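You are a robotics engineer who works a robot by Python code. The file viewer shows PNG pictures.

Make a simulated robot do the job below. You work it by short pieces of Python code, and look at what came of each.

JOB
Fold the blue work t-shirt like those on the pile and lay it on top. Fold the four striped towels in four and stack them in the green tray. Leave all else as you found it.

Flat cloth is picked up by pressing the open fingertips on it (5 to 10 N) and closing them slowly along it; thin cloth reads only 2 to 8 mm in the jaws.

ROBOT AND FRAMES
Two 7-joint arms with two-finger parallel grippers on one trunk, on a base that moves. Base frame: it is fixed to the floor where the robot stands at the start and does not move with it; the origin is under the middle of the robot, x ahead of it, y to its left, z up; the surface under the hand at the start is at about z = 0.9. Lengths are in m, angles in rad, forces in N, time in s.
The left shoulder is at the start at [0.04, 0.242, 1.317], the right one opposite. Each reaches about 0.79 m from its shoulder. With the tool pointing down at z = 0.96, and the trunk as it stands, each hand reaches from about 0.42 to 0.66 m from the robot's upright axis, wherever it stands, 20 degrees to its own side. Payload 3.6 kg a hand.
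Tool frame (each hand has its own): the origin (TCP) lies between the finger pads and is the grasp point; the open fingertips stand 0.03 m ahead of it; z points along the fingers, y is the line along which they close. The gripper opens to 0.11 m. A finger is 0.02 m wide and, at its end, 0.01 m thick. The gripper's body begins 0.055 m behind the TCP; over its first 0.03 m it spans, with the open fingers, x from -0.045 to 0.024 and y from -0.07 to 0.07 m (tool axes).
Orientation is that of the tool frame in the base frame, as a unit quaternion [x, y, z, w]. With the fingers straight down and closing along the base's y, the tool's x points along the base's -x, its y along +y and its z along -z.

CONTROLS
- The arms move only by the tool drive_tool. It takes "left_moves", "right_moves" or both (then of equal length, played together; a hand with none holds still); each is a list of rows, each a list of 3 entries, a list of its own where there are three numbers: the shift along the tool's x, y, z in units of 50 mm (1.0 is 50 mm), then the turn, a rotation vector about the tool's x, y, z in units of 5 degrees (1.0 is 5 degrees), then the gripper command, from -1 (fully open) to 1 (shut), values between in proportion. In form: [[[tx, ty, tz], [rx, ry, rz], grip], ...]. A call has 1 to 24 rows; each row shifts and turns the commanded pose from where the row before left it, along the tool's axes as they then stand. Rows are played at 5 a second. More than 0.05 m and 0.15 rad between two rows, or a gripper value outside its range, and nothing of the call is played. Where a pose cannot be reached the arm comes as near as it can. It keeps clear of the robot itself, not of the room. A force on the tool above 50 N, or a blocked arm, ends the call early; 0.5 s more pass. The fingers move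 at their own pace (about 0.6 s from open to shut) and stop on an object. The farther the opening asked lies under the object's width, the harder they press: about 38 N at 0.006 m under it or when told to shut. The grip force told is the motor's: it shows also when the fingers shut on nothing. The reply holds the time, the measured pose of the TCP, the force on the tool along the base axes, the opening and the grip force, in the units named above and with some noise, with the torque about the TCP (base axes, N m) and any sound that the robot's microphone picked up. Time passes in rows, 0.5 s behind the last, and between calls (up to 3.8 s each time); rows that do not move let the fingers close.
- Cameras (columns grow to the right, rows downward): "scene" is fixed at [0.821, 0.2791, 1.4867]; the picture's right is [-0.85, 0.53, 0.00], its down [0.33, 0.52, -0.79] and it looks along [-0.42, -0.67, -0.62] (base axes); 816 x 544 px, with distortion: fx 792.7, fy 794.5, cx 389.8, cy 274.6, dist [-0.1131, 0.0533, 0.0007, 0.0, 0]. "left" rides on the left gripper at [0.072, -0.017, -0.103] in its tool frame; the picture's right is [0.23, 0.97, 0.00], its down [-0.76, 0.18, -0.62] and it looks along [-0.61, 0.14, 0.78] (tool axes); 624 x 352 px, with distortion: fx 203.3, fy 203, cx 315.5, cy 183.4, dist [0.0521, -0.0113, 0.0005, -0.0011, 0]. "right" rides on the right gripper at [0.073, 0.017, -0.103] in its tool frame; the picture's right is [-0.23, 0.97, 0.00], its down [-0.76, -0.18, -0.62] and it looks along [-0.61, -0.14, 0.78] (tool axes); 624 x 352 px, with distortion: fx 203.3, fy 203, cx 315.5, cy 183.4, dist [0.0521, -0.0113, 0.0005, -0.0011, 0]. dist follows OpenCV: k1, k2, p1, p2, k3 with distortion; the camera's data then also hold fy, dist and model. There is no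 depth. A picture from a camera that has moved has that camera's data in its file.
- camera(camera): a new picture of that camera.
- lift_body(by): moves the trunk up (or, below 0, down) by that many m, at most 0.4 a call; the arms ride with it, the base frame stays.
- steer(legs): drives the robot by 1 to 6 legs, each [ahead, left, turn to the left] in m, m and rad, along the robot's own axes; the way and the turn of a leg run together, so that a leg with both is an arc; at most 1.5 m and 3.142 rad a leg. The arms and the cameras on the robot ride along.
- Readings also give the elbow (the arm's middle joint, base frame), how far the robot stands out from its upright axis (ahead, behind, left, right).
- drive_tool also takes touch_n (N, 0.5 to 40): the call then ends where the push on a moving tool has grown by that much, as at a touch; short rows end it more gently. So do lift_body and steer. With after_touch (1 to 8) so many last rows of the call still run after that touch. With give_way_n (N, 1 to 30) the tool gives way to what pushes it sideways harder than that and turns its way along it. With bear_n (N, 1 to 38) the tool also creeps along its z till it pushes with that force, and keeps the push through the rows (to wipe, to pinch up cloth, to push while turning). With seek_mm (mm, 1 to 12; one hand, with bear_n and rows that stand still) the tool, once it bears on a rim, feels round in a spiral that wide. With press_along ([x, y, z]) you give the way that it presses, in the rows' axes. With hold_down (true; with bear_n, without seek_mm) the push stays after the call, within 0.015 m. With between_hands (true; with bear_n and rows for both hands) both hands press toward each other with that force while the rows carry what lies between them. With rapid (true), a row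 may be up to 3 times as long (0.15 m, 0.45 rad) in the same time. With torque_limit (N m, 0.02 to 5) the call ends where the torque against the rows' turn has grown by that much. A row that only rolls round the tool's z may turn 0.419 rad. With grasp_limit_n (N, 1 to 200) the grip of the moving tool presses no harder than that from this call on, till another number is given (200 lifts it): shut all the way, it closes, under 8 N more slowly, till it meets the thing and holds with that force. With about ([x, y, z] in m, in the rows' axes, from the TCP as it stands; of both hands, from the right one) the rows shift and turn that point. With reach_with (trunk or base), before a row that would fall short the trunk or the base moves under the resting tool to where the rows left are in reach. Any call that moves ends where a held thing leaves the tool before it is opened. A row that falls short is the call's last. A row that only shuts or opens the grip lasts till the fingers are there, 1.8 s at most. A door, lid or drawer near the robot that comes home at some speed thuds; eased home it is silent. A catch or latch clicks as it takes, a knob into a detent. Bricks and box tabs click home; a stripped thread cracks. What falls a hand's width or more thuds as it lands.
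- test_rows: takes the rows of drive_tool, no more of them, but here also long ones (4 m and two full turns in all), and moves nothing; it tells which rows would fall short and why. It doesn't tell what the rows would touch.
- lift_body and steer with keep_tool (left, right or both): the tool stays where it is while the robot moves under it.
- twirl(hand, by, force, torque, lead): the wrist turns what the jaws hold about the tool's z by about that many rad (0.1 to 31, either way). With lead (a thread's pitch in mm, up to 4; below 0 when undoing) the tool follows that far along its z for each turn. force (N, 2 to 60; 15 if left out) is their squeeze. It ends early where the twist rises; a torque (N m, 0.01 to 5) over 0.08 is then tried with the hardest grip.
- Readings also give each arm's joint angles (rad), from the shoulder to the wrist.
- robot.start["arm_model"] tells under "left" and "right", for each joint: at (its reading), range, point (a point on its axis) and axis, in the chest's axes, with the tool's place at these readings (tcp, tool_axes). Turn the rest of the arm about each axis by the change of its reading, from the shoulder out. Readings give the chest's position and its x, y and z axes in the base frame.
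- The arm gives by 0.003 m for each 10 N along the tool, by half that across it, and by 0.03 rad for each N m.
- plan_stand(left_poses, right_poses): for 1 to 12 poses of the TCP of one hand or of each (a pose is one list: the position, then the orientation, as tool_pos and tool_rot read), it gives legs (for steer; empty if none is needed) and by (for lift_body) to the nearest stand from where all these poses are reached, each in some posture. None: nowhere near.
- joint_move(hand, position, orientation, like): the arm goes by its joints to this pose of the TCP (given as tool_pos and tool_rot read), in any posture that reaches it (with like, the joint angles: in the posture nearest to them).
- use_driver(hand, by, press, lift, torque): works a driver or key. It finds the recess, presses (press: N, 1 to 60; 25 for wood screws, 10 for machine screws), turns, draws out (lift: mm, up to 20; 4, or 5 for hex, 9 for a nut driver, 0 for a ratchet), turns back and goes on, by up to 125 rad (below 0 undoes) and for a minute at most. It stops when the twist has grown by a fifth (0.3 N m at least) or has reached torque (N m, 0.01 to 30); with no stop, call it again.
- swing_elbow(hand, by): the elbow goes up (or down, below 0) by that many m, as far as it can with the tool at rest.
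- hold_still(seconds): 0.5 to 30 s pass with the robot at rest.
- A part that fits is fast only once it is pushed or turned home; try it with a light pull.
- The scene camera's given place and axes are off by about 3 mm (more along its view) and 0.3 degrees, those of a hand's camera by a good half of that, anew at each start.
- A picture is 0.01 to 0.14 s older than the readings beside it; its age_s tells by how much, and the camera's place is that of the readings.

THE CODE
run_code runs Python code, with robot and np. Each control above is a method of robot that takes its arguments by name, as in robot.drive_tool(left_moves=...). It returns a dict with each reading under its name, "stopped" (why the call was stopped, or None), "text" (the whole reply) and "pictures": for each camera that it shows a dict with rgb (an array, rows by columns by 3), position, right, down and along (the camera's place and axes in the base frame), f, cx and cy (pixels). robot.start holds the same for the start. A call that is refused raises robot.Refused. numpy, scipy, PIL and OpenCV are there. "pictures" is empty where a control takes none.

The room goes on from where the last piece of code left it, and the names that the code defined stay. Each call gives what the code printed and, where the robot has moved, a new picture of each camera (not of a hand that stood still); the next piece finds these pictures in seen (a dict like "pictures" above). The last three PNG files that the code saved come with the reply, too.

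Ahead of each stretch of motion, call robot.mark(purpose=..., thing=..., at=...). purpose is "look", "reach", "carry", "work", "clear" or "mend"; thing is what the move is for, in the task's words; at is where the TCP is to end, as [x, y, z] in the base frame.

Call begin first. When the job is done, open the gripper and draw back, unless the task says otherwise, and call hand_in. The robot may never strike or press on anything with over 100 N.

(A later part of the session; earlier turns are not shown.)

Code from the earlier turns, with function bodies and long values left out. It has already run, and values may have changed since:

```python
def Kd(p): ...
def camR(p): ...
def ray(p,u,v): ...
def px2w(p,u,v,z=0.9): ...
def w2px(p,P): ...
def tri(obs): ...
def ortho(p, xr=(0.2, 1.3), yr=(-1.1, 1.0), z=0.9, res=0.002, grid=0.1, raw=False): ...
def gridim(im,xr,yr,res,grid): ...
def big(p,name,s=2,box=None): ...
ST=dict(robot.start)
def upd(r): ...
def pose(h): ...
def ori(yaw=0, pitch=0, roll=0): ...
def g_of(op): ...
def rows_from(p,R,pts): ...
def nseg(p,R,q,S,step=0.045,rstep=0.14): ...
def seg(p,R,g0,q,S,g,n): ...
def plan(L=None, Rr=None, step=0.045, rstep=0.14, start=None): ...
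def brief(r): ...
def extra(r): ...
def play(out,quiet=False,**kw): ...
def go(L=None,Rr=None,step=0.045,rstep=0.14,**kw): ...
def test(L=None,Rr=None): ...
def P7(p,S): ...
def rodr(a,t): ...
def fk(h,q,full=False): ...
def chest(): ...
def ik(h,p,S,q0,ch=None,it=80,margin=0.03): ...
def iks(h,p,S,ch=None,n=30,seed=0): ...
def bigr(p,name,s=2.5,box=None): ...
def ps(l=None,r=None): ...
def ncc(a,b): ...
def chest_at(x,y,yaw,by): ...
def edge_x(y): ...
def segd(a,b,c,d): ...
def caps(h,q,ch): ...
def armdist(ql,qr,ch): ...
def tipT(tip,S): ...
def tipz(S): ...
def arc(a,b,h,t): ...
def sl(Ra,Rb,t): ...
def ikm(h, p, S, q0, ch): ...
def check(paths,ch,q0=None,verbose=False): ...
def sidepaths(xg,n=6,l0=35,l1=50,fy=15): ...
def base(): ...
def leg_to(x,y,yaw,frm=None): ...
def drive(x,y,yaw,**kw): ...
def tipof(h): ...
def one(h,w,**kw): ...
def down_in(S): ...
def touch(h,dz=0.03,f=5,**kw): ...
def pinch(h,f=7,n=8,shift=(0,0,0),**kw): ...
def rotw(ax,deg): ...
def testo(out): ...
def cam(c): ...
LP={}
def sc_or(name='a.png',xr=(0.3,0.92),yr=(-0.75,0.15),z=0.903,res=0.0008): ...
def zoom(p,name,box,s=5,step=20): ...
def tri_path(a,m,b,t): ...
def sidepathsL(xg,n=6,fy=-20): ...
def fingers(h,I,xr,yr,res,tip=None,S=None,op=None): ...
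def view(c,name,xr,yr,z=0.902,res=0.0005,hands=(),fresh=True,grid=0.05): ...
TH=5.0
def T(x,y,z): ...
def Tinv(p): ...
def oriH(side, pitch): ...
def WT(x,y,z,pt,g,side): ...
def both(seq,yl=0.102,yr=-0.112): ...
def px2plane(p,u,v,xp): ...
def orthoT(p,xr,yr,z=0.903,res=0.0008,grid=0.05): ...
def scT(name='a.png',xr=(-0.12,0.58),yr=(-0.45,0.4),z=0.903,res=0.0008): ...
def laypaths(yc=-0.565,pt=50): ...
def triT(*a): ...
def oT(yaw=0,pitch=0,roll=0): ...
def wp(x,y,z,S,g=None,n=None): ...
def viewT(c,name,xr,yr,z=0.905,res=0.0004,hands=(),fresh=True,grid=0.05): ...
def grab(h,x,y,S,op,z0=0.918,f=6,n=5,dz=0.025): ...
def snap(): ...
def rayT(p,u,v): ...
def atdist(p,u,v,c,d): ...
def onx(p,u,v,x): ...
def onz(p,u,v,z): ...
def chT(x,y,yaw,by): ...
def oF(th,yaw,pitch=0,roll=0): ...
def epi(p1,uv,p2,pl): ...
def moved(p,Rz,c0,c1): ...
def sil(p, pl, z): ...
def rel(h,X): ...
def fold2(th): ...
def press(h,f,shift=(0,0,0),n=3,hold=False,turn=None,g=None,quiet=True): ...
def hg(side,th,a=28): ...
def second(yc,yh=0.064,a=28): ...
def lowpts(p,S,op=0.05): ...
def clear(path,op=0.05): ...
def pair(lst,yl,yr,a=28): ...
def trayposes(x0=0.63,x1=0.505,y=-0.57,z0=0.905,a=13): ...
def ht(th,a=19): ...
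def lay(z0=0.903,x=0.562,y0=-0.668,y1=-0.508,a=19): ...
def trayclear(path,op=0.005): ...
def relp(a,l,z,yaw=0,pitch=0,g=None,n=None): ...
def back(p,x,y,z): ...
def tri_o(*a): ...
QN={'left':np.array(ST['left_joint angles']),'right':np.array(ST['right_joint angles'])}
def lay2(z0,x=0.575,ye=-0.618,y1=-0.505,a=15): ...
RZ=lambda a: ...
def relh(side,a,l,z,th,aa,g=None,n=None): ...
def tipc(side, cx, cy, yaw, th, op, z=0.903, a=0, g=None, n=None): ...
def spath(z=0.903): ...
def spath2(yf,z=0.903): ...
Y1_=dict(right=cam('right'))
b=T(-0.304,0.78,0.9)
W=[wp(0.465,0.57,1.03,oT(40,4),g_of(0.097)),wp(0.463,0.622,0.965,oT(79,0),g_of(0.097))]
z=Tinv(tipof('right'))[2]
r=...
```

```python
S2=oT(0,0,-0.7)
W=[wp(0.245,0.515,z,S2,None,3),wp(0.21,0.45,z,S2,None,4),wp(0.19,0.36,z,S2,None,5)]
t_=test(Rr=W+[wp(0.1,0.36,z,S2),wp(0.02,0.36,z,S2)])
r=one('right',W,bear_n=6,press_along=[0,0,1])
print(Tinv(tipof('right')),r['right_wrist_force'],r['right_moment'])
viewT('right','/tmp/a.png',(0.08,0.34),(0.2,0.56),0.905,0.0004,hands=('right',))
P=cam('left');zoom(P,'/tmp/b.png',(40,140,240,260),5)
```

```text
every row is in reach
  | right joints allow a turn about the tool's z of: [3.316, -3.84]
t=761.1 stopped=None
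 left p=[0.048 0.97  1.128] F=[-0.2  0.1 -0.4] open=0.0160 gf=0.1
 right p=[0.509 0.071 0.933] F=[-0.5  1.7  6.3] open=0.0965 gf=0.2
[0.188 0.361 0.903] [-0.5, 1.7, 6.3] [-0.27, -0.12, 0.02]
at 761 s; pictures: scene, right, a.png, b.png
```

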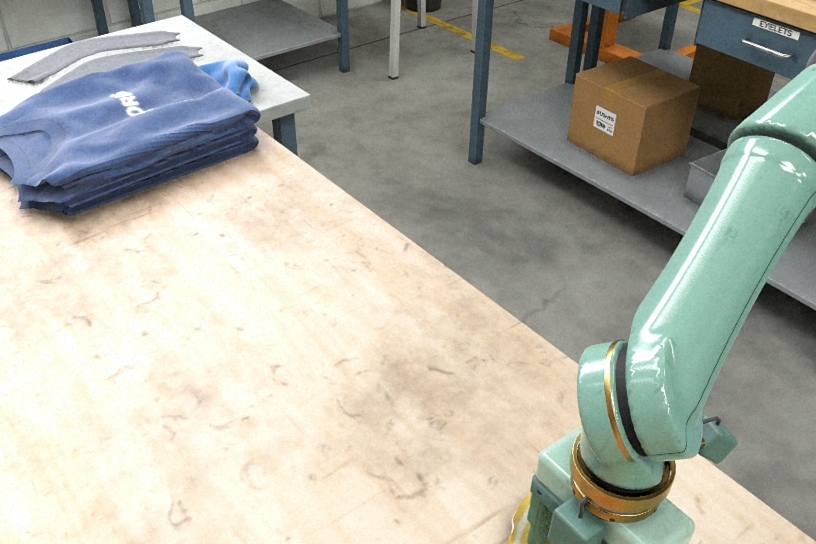

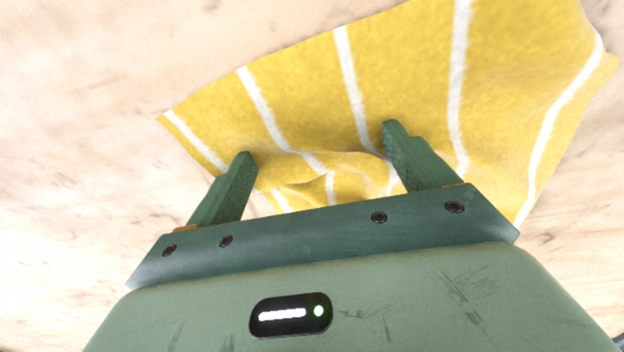

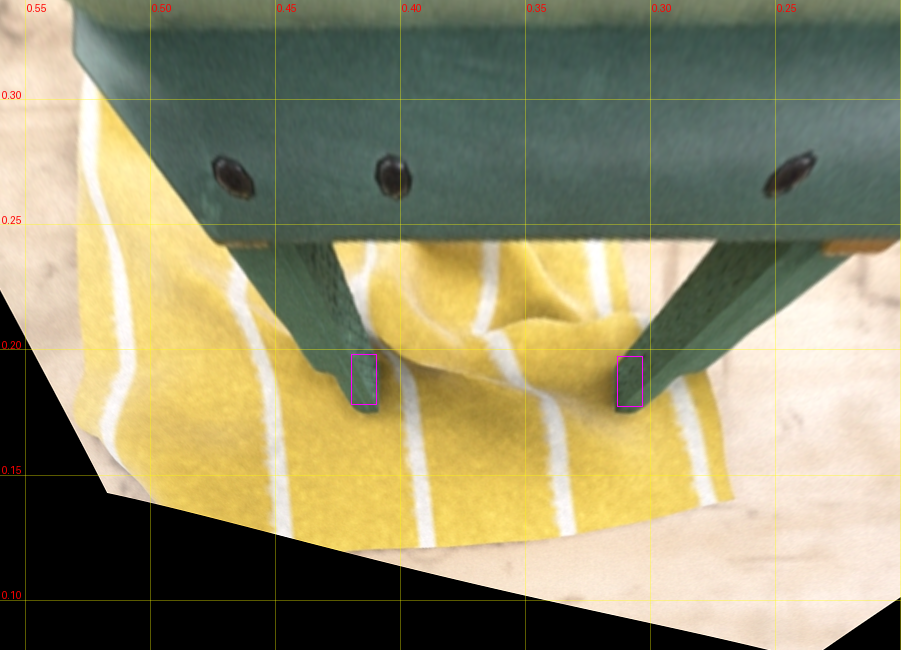

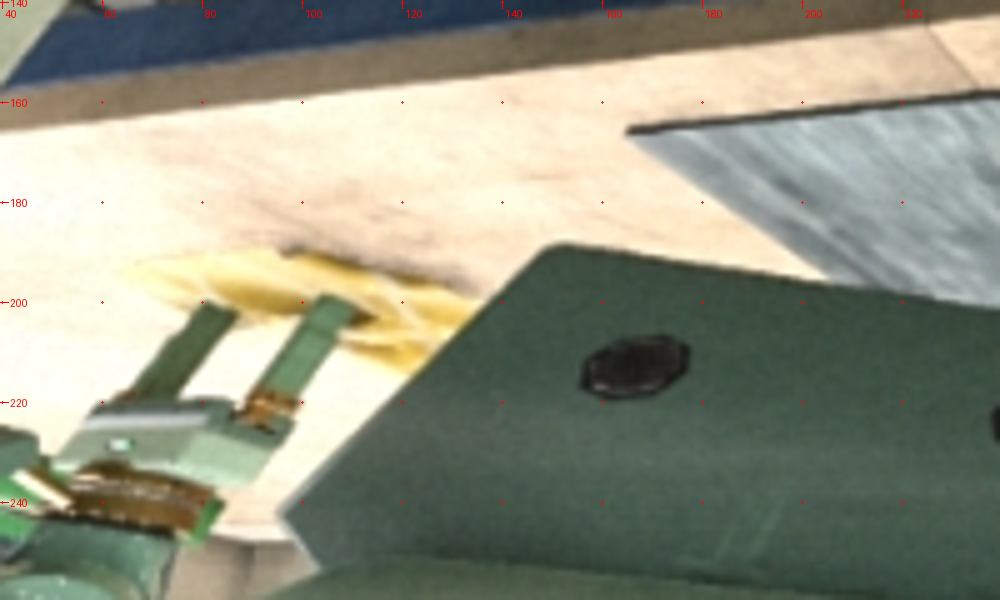

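```python
S3=oT(-6,0,-0.9)
W=[wp(0.205,0.30,z,oT(-3,0,-0.9),None,4),wp(0.215,0.235,z,S3,None,4)]
t_=test(Rr=W+[wp(0.1,0.235,z,S3),wp(0.02,0.235,z,S3)])
if 'every row' in t_['text']:
    r=one('right',W,bear_n=6,press_along=[0,0,1])
    print(Tinv(tipof('right')),r['right_wrist_force'],r['right_moment'])
    viewT('right','/tmp/a.png',(0.1,0.36),(0.08,0.44),0.905,0.0004,hands=('right',))
    P=cam('left');zoom(P,'/tmp/b.png',(20,140,220,260),5)
```

```text
every row is in reach
  | right joints allow a turn about the tool's z of: [3.142, -3.316]
t=763.2 stopped=None
 left p=[0.049 0.97  1.128] F=[-0.2  0.1 -0.3] open=0.0160 gf=0.1
 right p=[ 0.547 -0.052  0.933] F=[-1.3  1.7  7.3] open=0.0965 gf=0.1
[0.215 0.235 0.903] [-1.3, 1.7, 7.3] [-0.3, -0.08, -0.02]
at 763 s; pictures: scene, right, a.png, b.png
```

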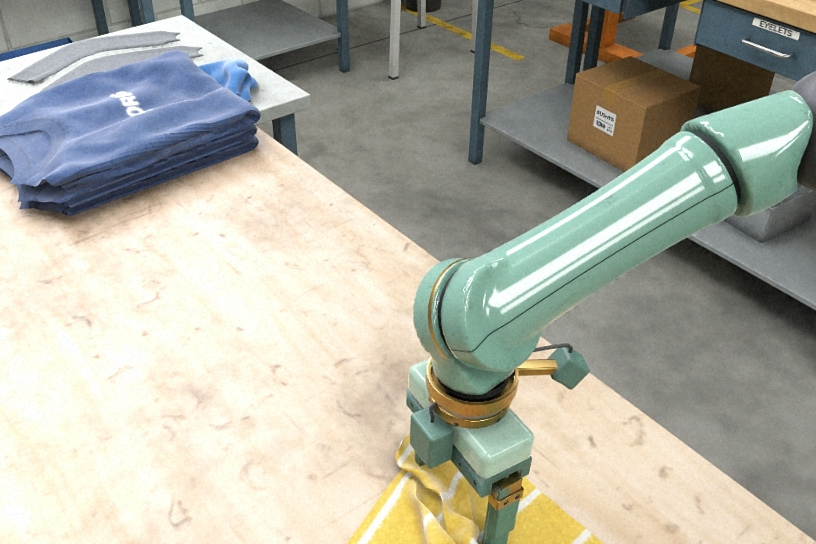

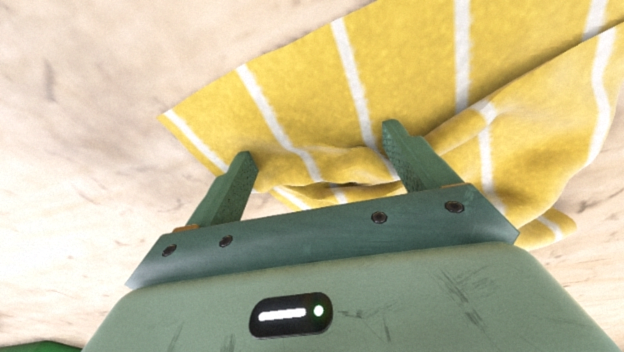

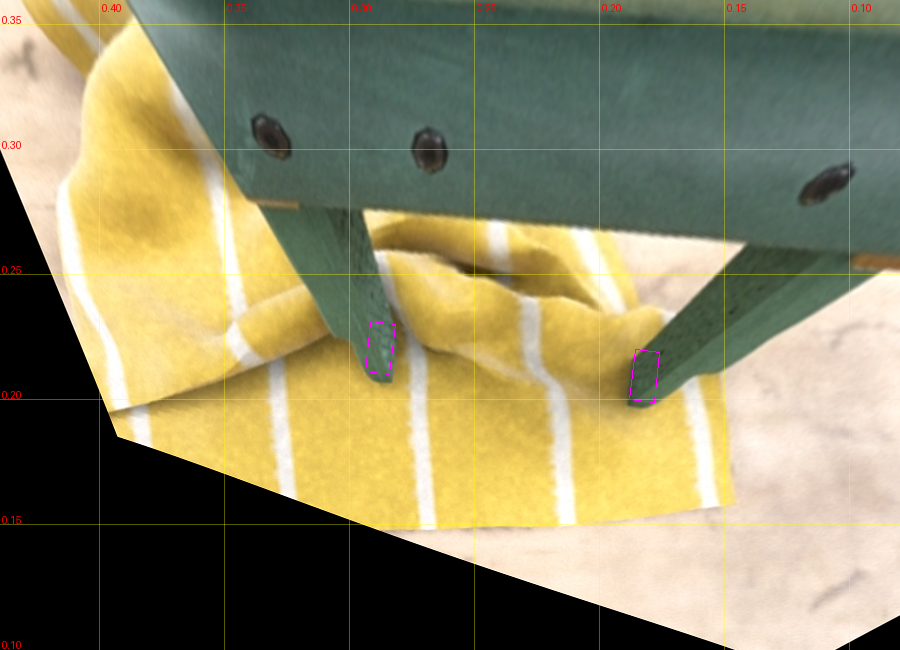

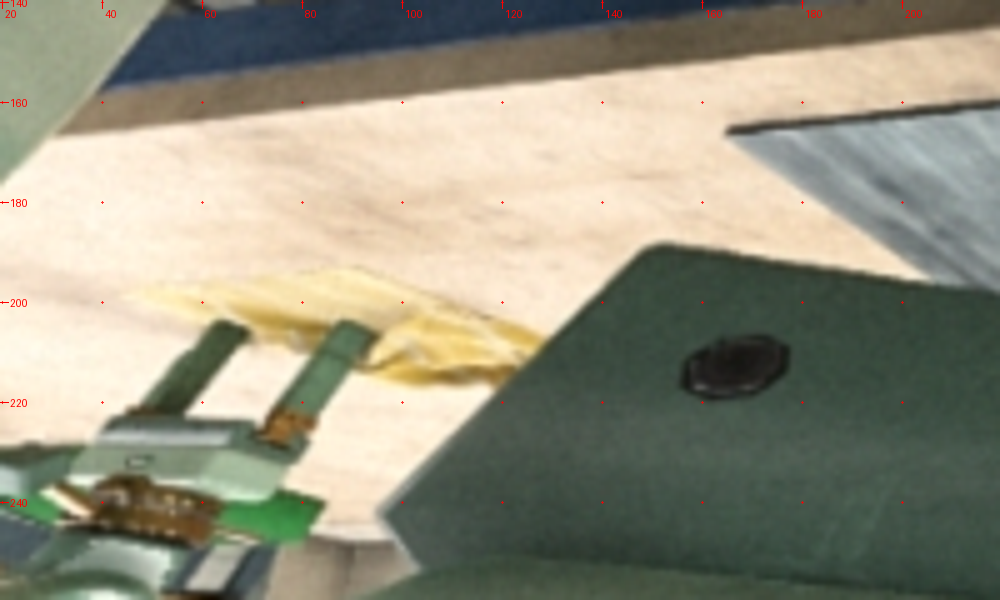

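```python
viewT('left','/tmp/a.png',(0.05,0.45),(0.08,0.52),0.902,0.0006,fresh=False)
scT('/tmp/b.png',(0.05,0.45),(0.08,0.52),0.902,0.0006)
```

```text
at 763 s; pictures: a.png, b.png
```

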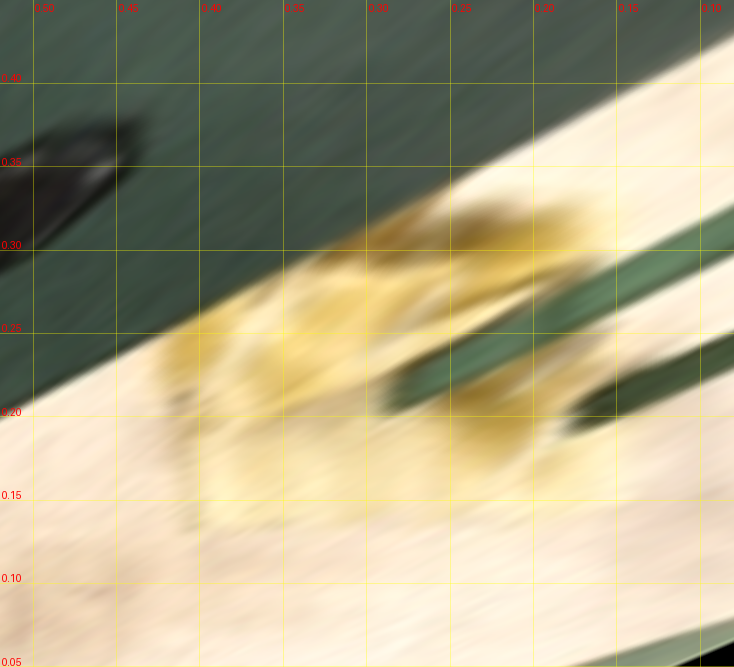

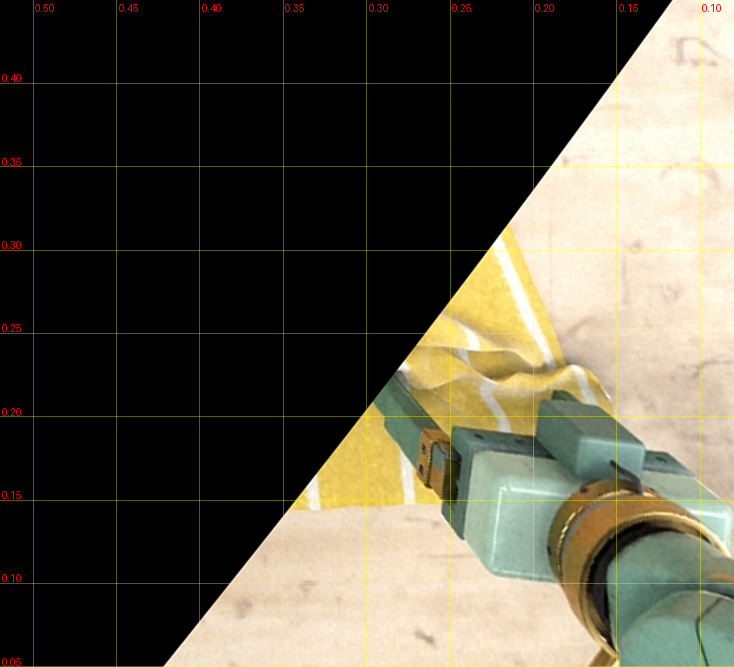

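```python
S4=oT(-9,0,-0.9)
W=[wp(0.14,0.225,z,oT(-8,0,-0.9),None,4),wp(0.062,0.21,z,S4,None,5)]
t_=test(Rr=W+[wp(0.03,0.21,z,S4)])
if 'every row' in t_['text']:
    r=one('right',W,bear_n=6,press_along=[0,0,1])
    print(Tinv(tipof('right')),r['right_wrist_force'],r['right_moment'])
    viewT('right','/tmp/a.png',(-0.05,0.2),(0.06,0.44),0.903,0.0004,hands=('right',))
    scT('/tmp/b.png',(-0.06,0.3),(0.06,0.44),0.902,0.0005)
```

```text
every row is in reach
  | right joints allow a turn about the tool's z of: [3.491, -2.967]
t=765.6 stopped=None
 left p=[0.049 0.97  1.128] F=[-0.2  0.  -0.3] open=0.0160 gf=0.1
 right p=[ 0.397 -0.09   0.932] F=[0.5 0.7 5.1] open=0.0967 gf=0.0
[0.062 0.21  0.903] [0.5, 0.7, 5.1] [-0.04, -0.09, 0.03]
at 766 s; pictures: scene, right, a.png, b.png
```

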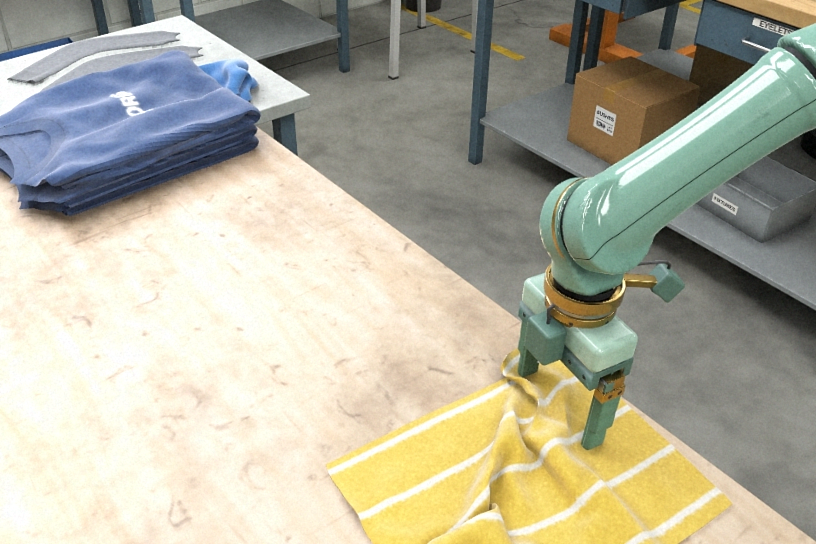

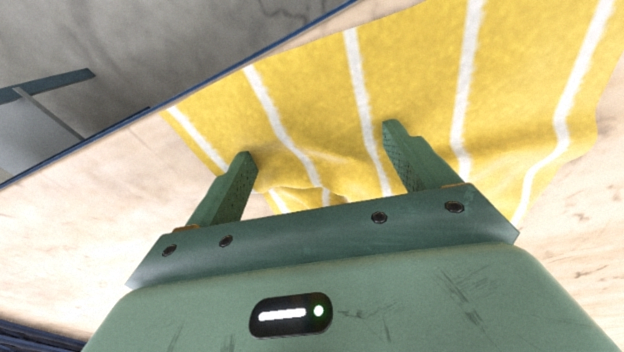

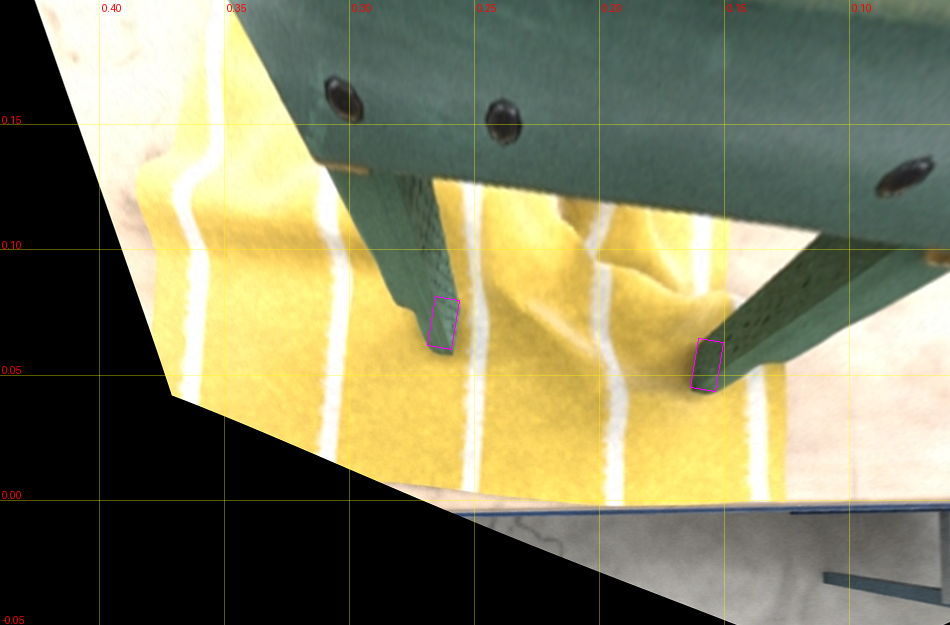

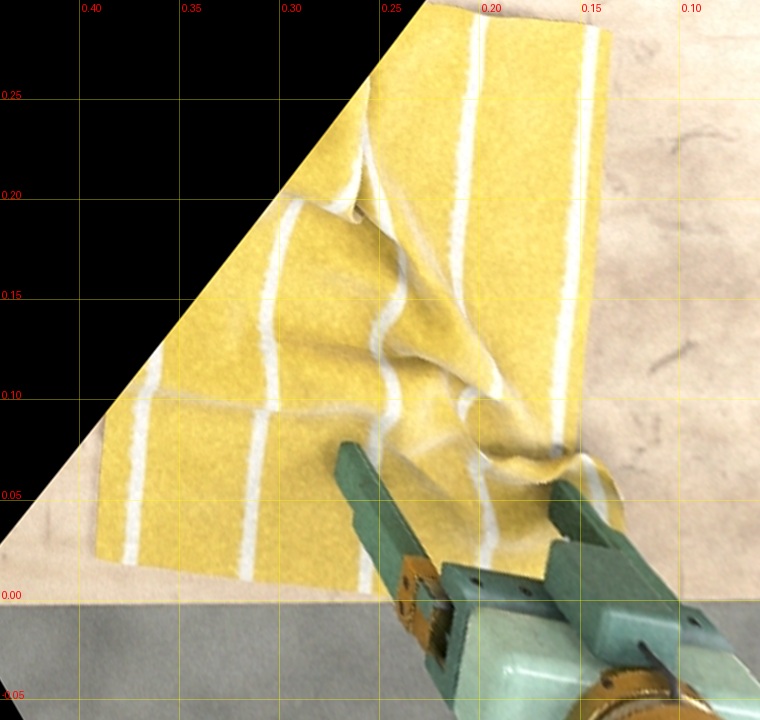

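```python
W=[wp(0.031,0.209,z,oT(-4,0,-0.9),None,4)]
r=one('right',W,bear_n=6,press_along=[0,0,1])
print(Tinv(tipof('right')),r['right_wrist_force'],r['right_moment'])
viewT('right','/tmp/a.png',(-0.07,0.15),(0.06,0.44),0.901,0.0004,hands=('right',))
scT('/tmp/b.png',(-0.06,0.3),(0.06,0.44),0.902,0.0005)
zoom(LP['scene'],'/tmp/c.png',(480,300,816,544),3)
```

```text
| right joints allow a turn about the tool's z of: [3.665, -2.618]
t=766.9 stopped=None
 left p=[0.049 0.97  1.128] F=[-0.2  0.2 -0.4] open=0.0160 gf=0.0
 right p=[ 0.366 -0.094  0.932] F=[ 1.2 -0.1  6. ] open=0.0967 gf=0.1
[0.031 0.209 0.902] [1.2, -0.1, 6.0] [0.06, -0.1, -0.02]
at 767 s; pictures: scene, right, a.png, b.png, c.png
```

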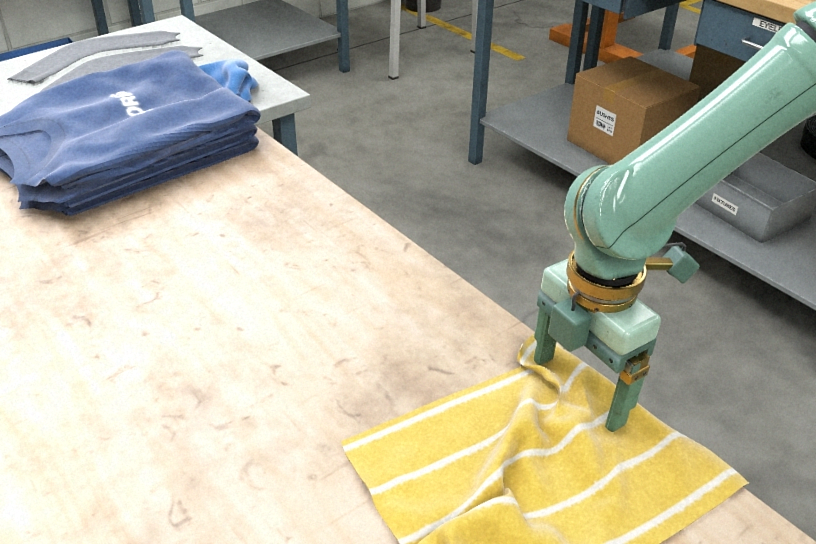

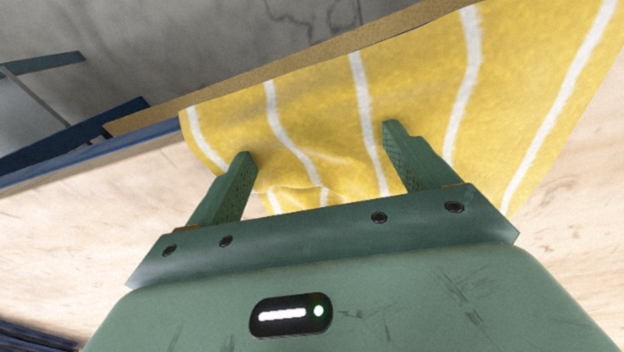

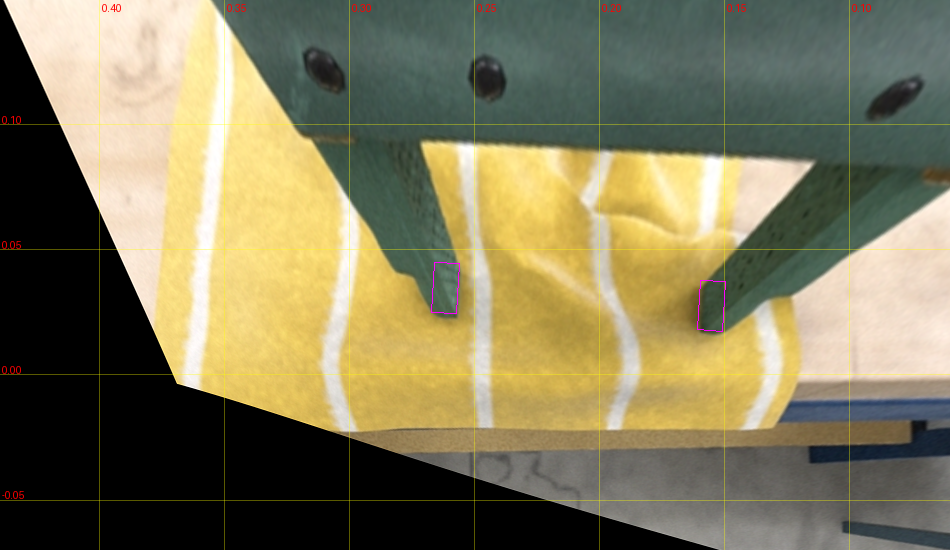

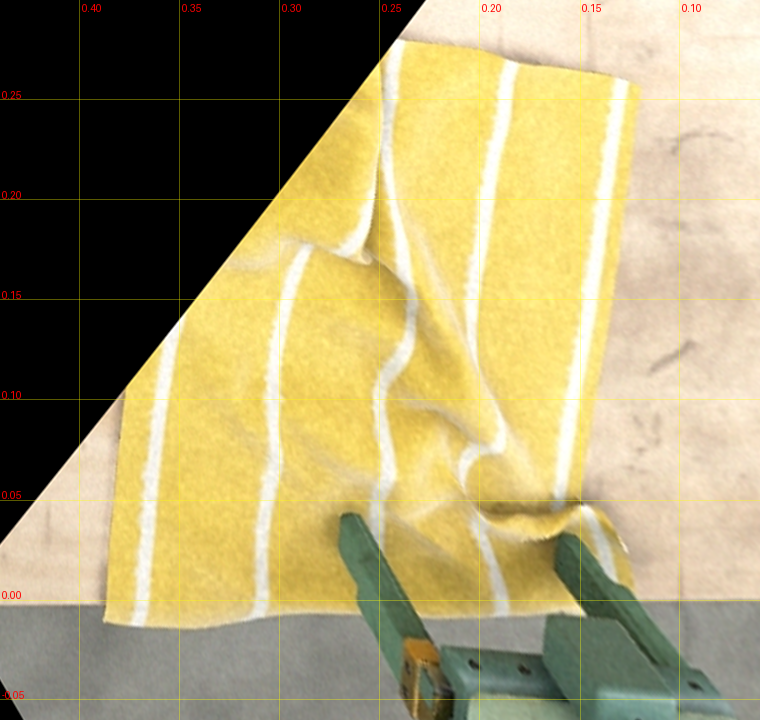

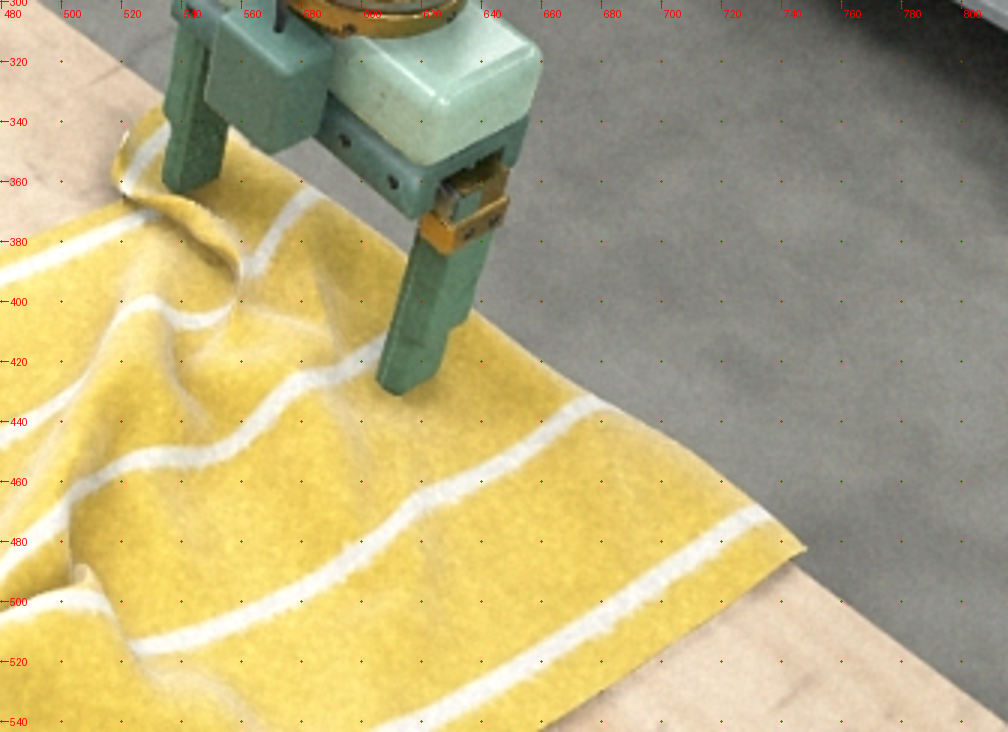

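```python
r=one('right',[wp(0.0272,0.209,z,oT(0,0,-0.9),None,3)],bear_n=6,press_along=[0,0,1])
scT('/tmp/b.png',(-0.06,0.3),(0.06,0.44),0.902,0.0005)
zoom(LP['scene'],'/tmp/c.png',(480,300,816,544),3)
print(Tinv(tipof('right')),r['right_wrist_force'],r['right_moment'])
```

```text
| right joints allow a turn about the tool's z of: [3.84, -2.618]
t=767.8 stopped=None
 left p=[0.049 0.97  1.128] F=[-0.3  0.1 -0.4] open=0.0160 gf=0.0
 right p=[ 0.362 -0.094  0.932] F=[ 1.7 -0.8  8.9] open=0.0967 gf=0.1
[0.027 0.209 0.902] [1.7, -0.8, 8.9] [0.3, -0.06, -0.09]
at 768 s; pictures: scene, right, b.png, c.png
```

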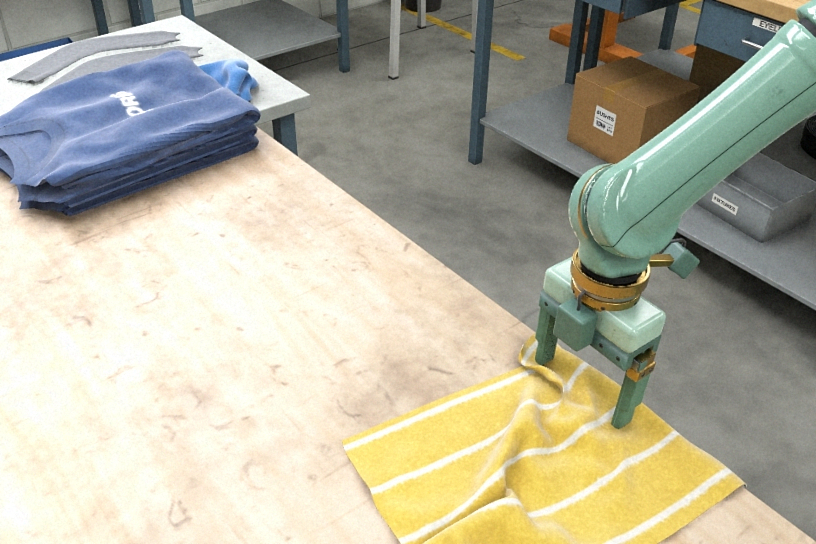

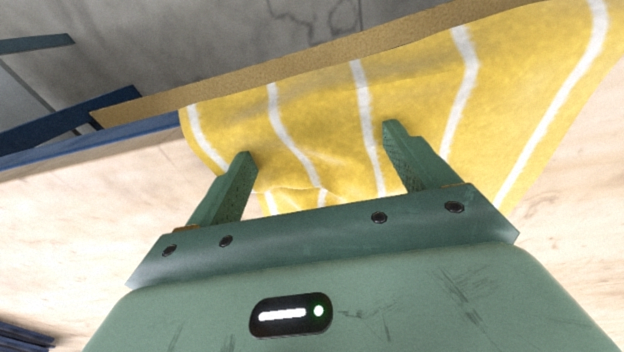

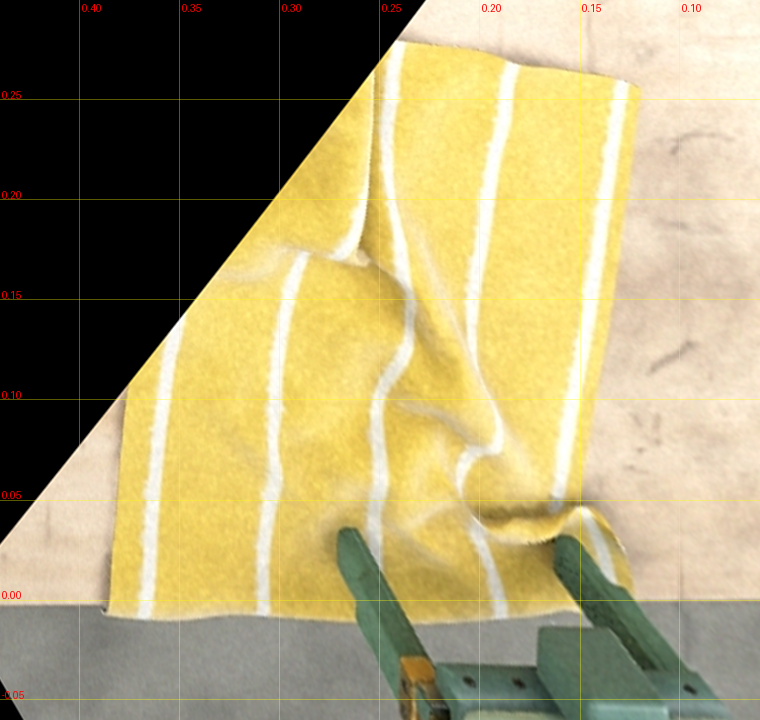

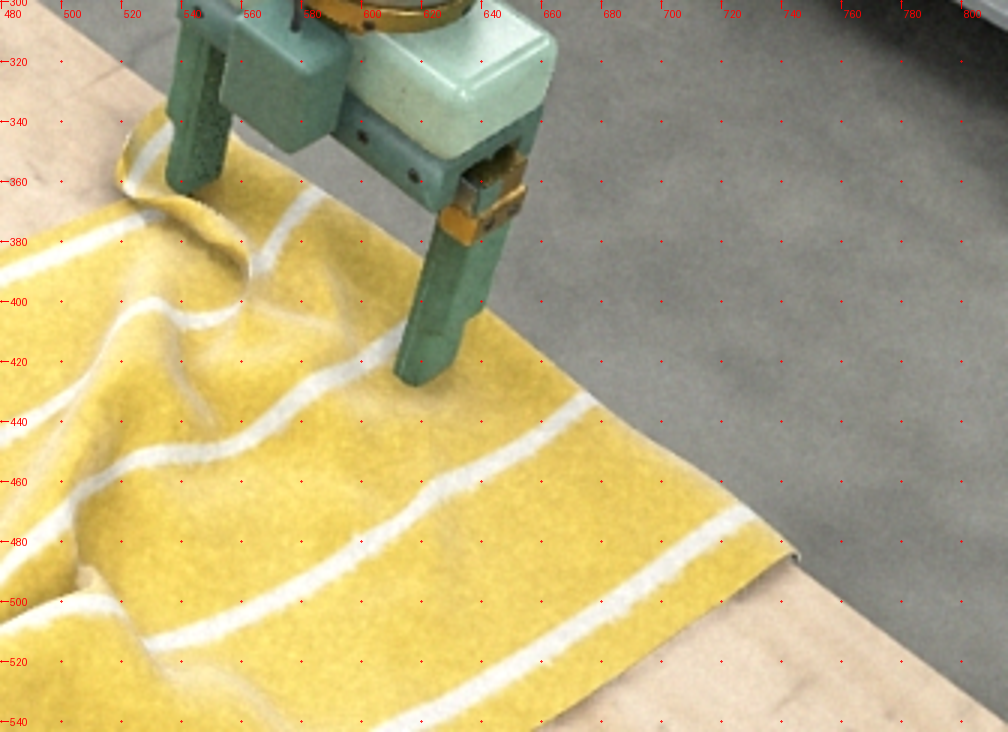

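```python
robot.mark(purpose='clear',thing='yellow striped towel',at=list(tipT(T(0.01,0.17,0.99),oT(25,0))))
Rr=[wp(0.027,0.209,0.93,oT(0,0)),wp(0.01,0.17,0.99,oT(25,0),g_of(0.07))]
L=[relh(1,0.44,0.26,1.08,5,20),relh(1,0.44,0.17,1.02,15,22,g_of(0.045))]
t_=test(L,Rr)
if 'every row' in t_['text']:
    go(L,Rr,quiet=True)
    robot.mark(purpose='reach',thing='yellow striped towel',at=list(tipT(T(-0.012,0.145,0.895),hg(-1,86,15))))
    b=T(-0.468,0.252,0.9);r=drive(b[0],b[1],TH,keep_tool='right')
    print(Tinv(np.r_[base()[:2],0]),Tinv(tipof('right')),Tinv(tipof('left')))
    print(ST['right_joint angles'],ST['left_joint angles'],QN)
```

```text
every row is in reach
t=773.3 stopped=None
 left p=[0.233 0.699 1.047] F=[-0.2 -0.1 -0.3] open=0.0452 gf=0.0
 right p=[ 0.349 -0.136  1.017] F=[-0.4  0.2  0.6] open=0.0697 gf=0.0
  | cut short: leg 1
 base [-0.006  0.295] 37.4
[-0.306  0.629  0.   ] [0.011 0.169 0.987] [-0.02   1.005  1.02 ]
[0.377, 2.557, -1.712, 2.224, 2.667, -0.417, -0.911] [1.241, 1.0, -1.115, 2.175, 1.833, -1.559, -0.049] {'left': array([ 1.834,  0.22 , -1.682,  0.915,  2.375, -1.95 , -0.244]), 'right': array([ 1.517,  0.175, -1.059,  0.925,  2.018, -2.26 , -0.094])}
at 773 s; pictures: scene, right, left
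```

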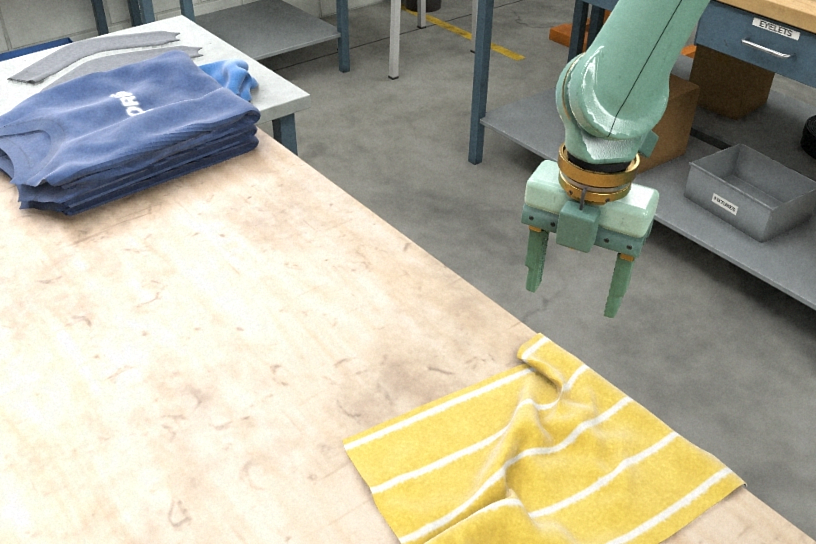

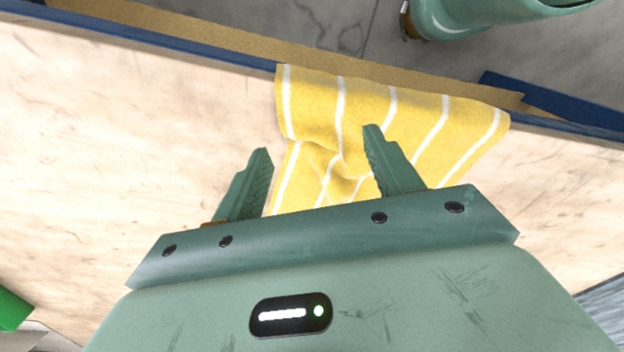

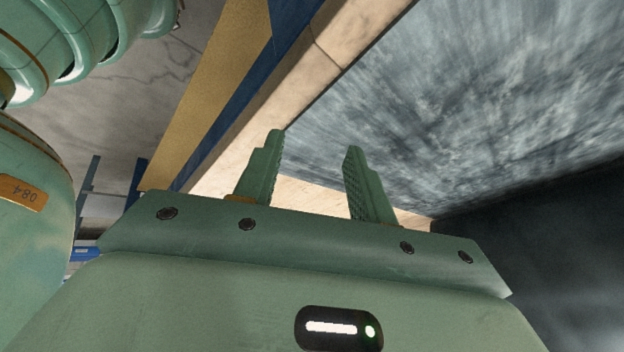

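```python
w=relh(-1,0.44,-0.17,1.03,15,22)
robot.mark(purpose='mend',thing='yellow striped towel',at=list(w[0]))
r=upd(robot.joint_move(hand='right',position=[float(x) for x in w[0]],orientation=[float(x) for x in w[1].as_quat()],like=[1.241,1.0,-1.115,2.175,1.833,-1.559,-0.049]))
brief(r);extra(r);print(ST['right_joint angles'])
robot.mark(purpose='reach',thing='yellow striped towel',at=list(tipT(T(-0.012,0.145,0.895),hg(-1,86,15))))
b=T(-0.468,0.252,0.9);r=drive(b[0],b[1],TH)
print(Tinv(np.r_[base()[:2],0]),Tinv(tipof('right')),Tinv(tipof('left')))
snap();Y2_=dict(LP)
viewT('right','/tmp/a.png',(-0.07,0.3),(0.06,0.44),0.901,0.0005,fresh=False)
viewT('left','/tmp/b.png',(-0.07,0.3),(0.06,0.44),0.901,0.0005,fresh=False)
```

```text
t=776.4 stopped=None
 left p=[0.233 0.699 1.047] F=[-0.3  0.  -0.4] open=0.0452 gf=0.2
 right p=[0.447 0.414 1.057] F=[0.1 0.3 0.7] open=0.0697 gf=0.1
[1.29, 1.007, -1.134, 2.178, 1.869, -1.564, -0.045]
t=779.7 stopped=None
 left p=[0.286 0.122 1.047] F=[-0.2  0.1 -0.4] open=0.0452 gf=0.2
 right p=[ 0.314 -0.234  1.057] F=[0.2 0.3 0.6] open=0.0697 gf=0.1
 base [-0.133 -0.093] 4.8
[-0.465  0.253  0.   ] [-0.025  0.085  1.03 ] [-0.022  0.42   1.02 ]
at 780 s; pictures: scene, right, left, a.png, b.png
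```

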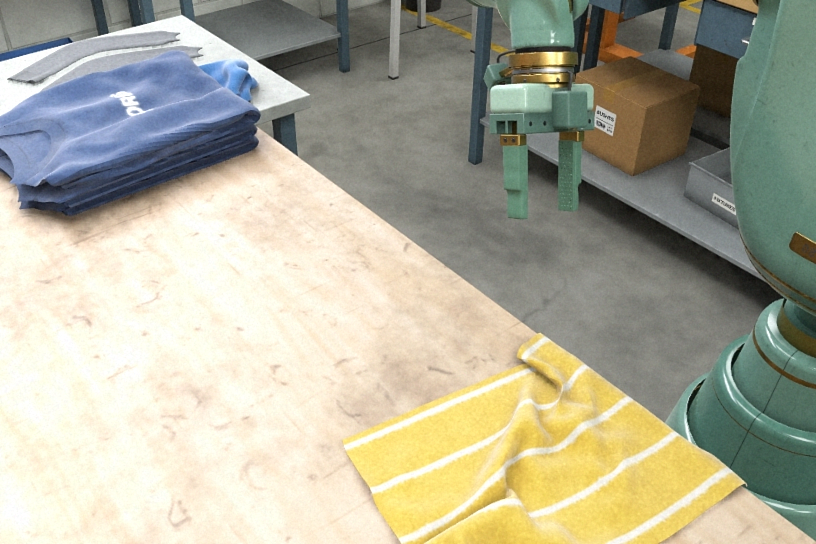

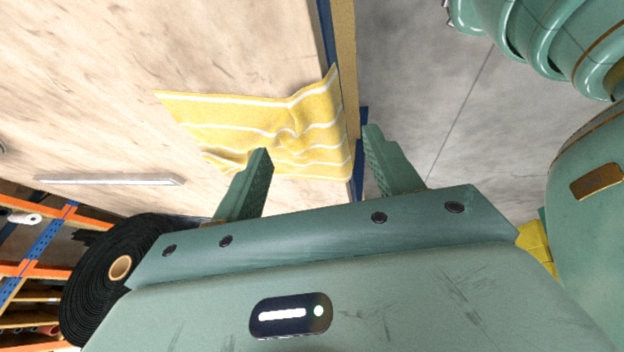

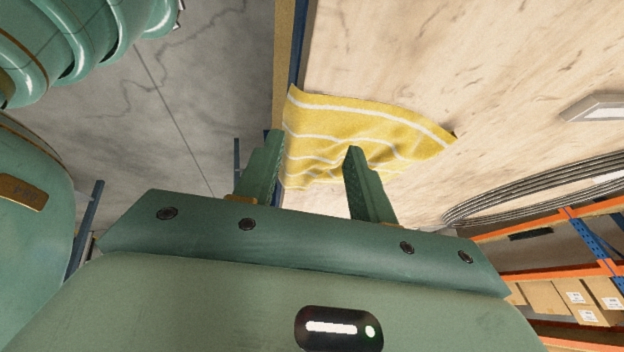

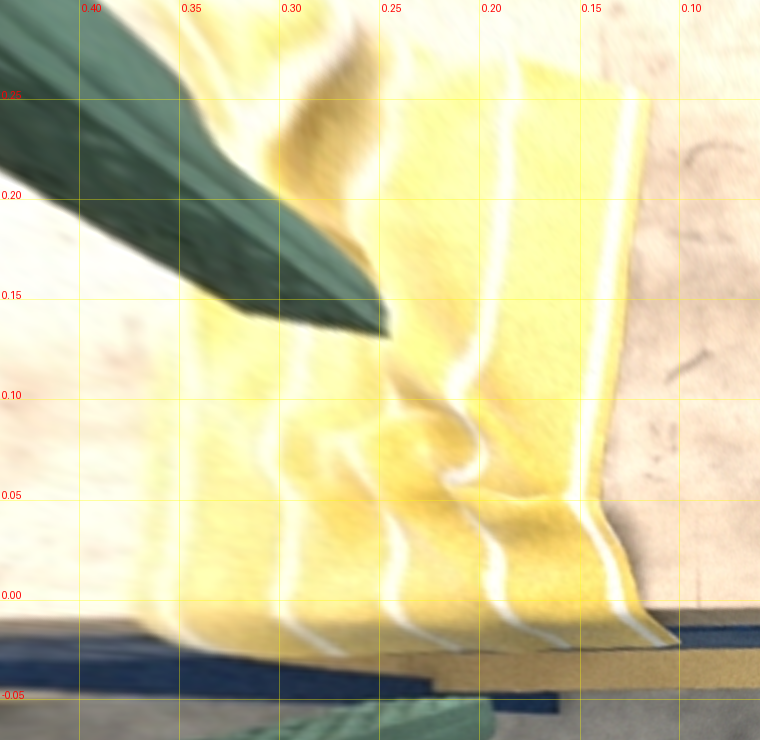

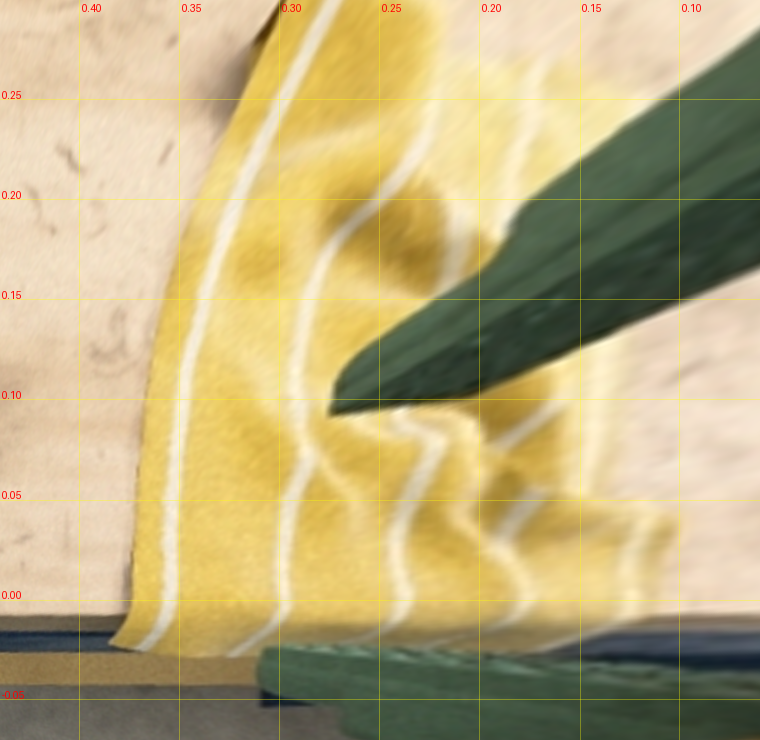

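```python
aY=20
yl,yr=0.360,0.137
L=[wp(-0.04,0.395,0.955,hg(1,52,24),g_of(0.045)),wp(-0.058,yl+0.017,0.893,hg(1,86,aY),g_of(0.045))]
Rr=[wp(-0.04,0.105,0.955,hg(-1,52,24),g_of(0.055)),wp(-0.058,yr-0.017,0.89,hg(-1,86,aY),g_of(0.05))]
t_=test(L,Rr)
if 'every row' in t_['text']:
    go(L,Rr)
    print(Tinv(tipof('left')),Tinv(tipof('right')))
    snap()
    zoom(LP['left'],'/tmp/a.png',(200,60,440,240),4)
    zoom(LP['right'],'/tmp/b.png',(200,60,440,240),4)
```

```text
every row is in reach
  | left joints allow a turn about the tool's z of: [4.363, -6.283] | right joints allow a turn about the tool's z of: [6.283, -4.363]
t=782.2 stopped=None
 left p=[0.233 0.072 0.895] F=[-0.9  0.4 -0.4] open=0.0452 gf=0.0
 right p=[ 0.257 -0.203  0.891] F=[ 0.5 -0.5 -0.1] open=0.0517 gf=0.1
[-0.058  0.376  0.893] [-0.059  0.12   0.889]
at 782 s; pictures: scene, right, left, a.png, b.png
```

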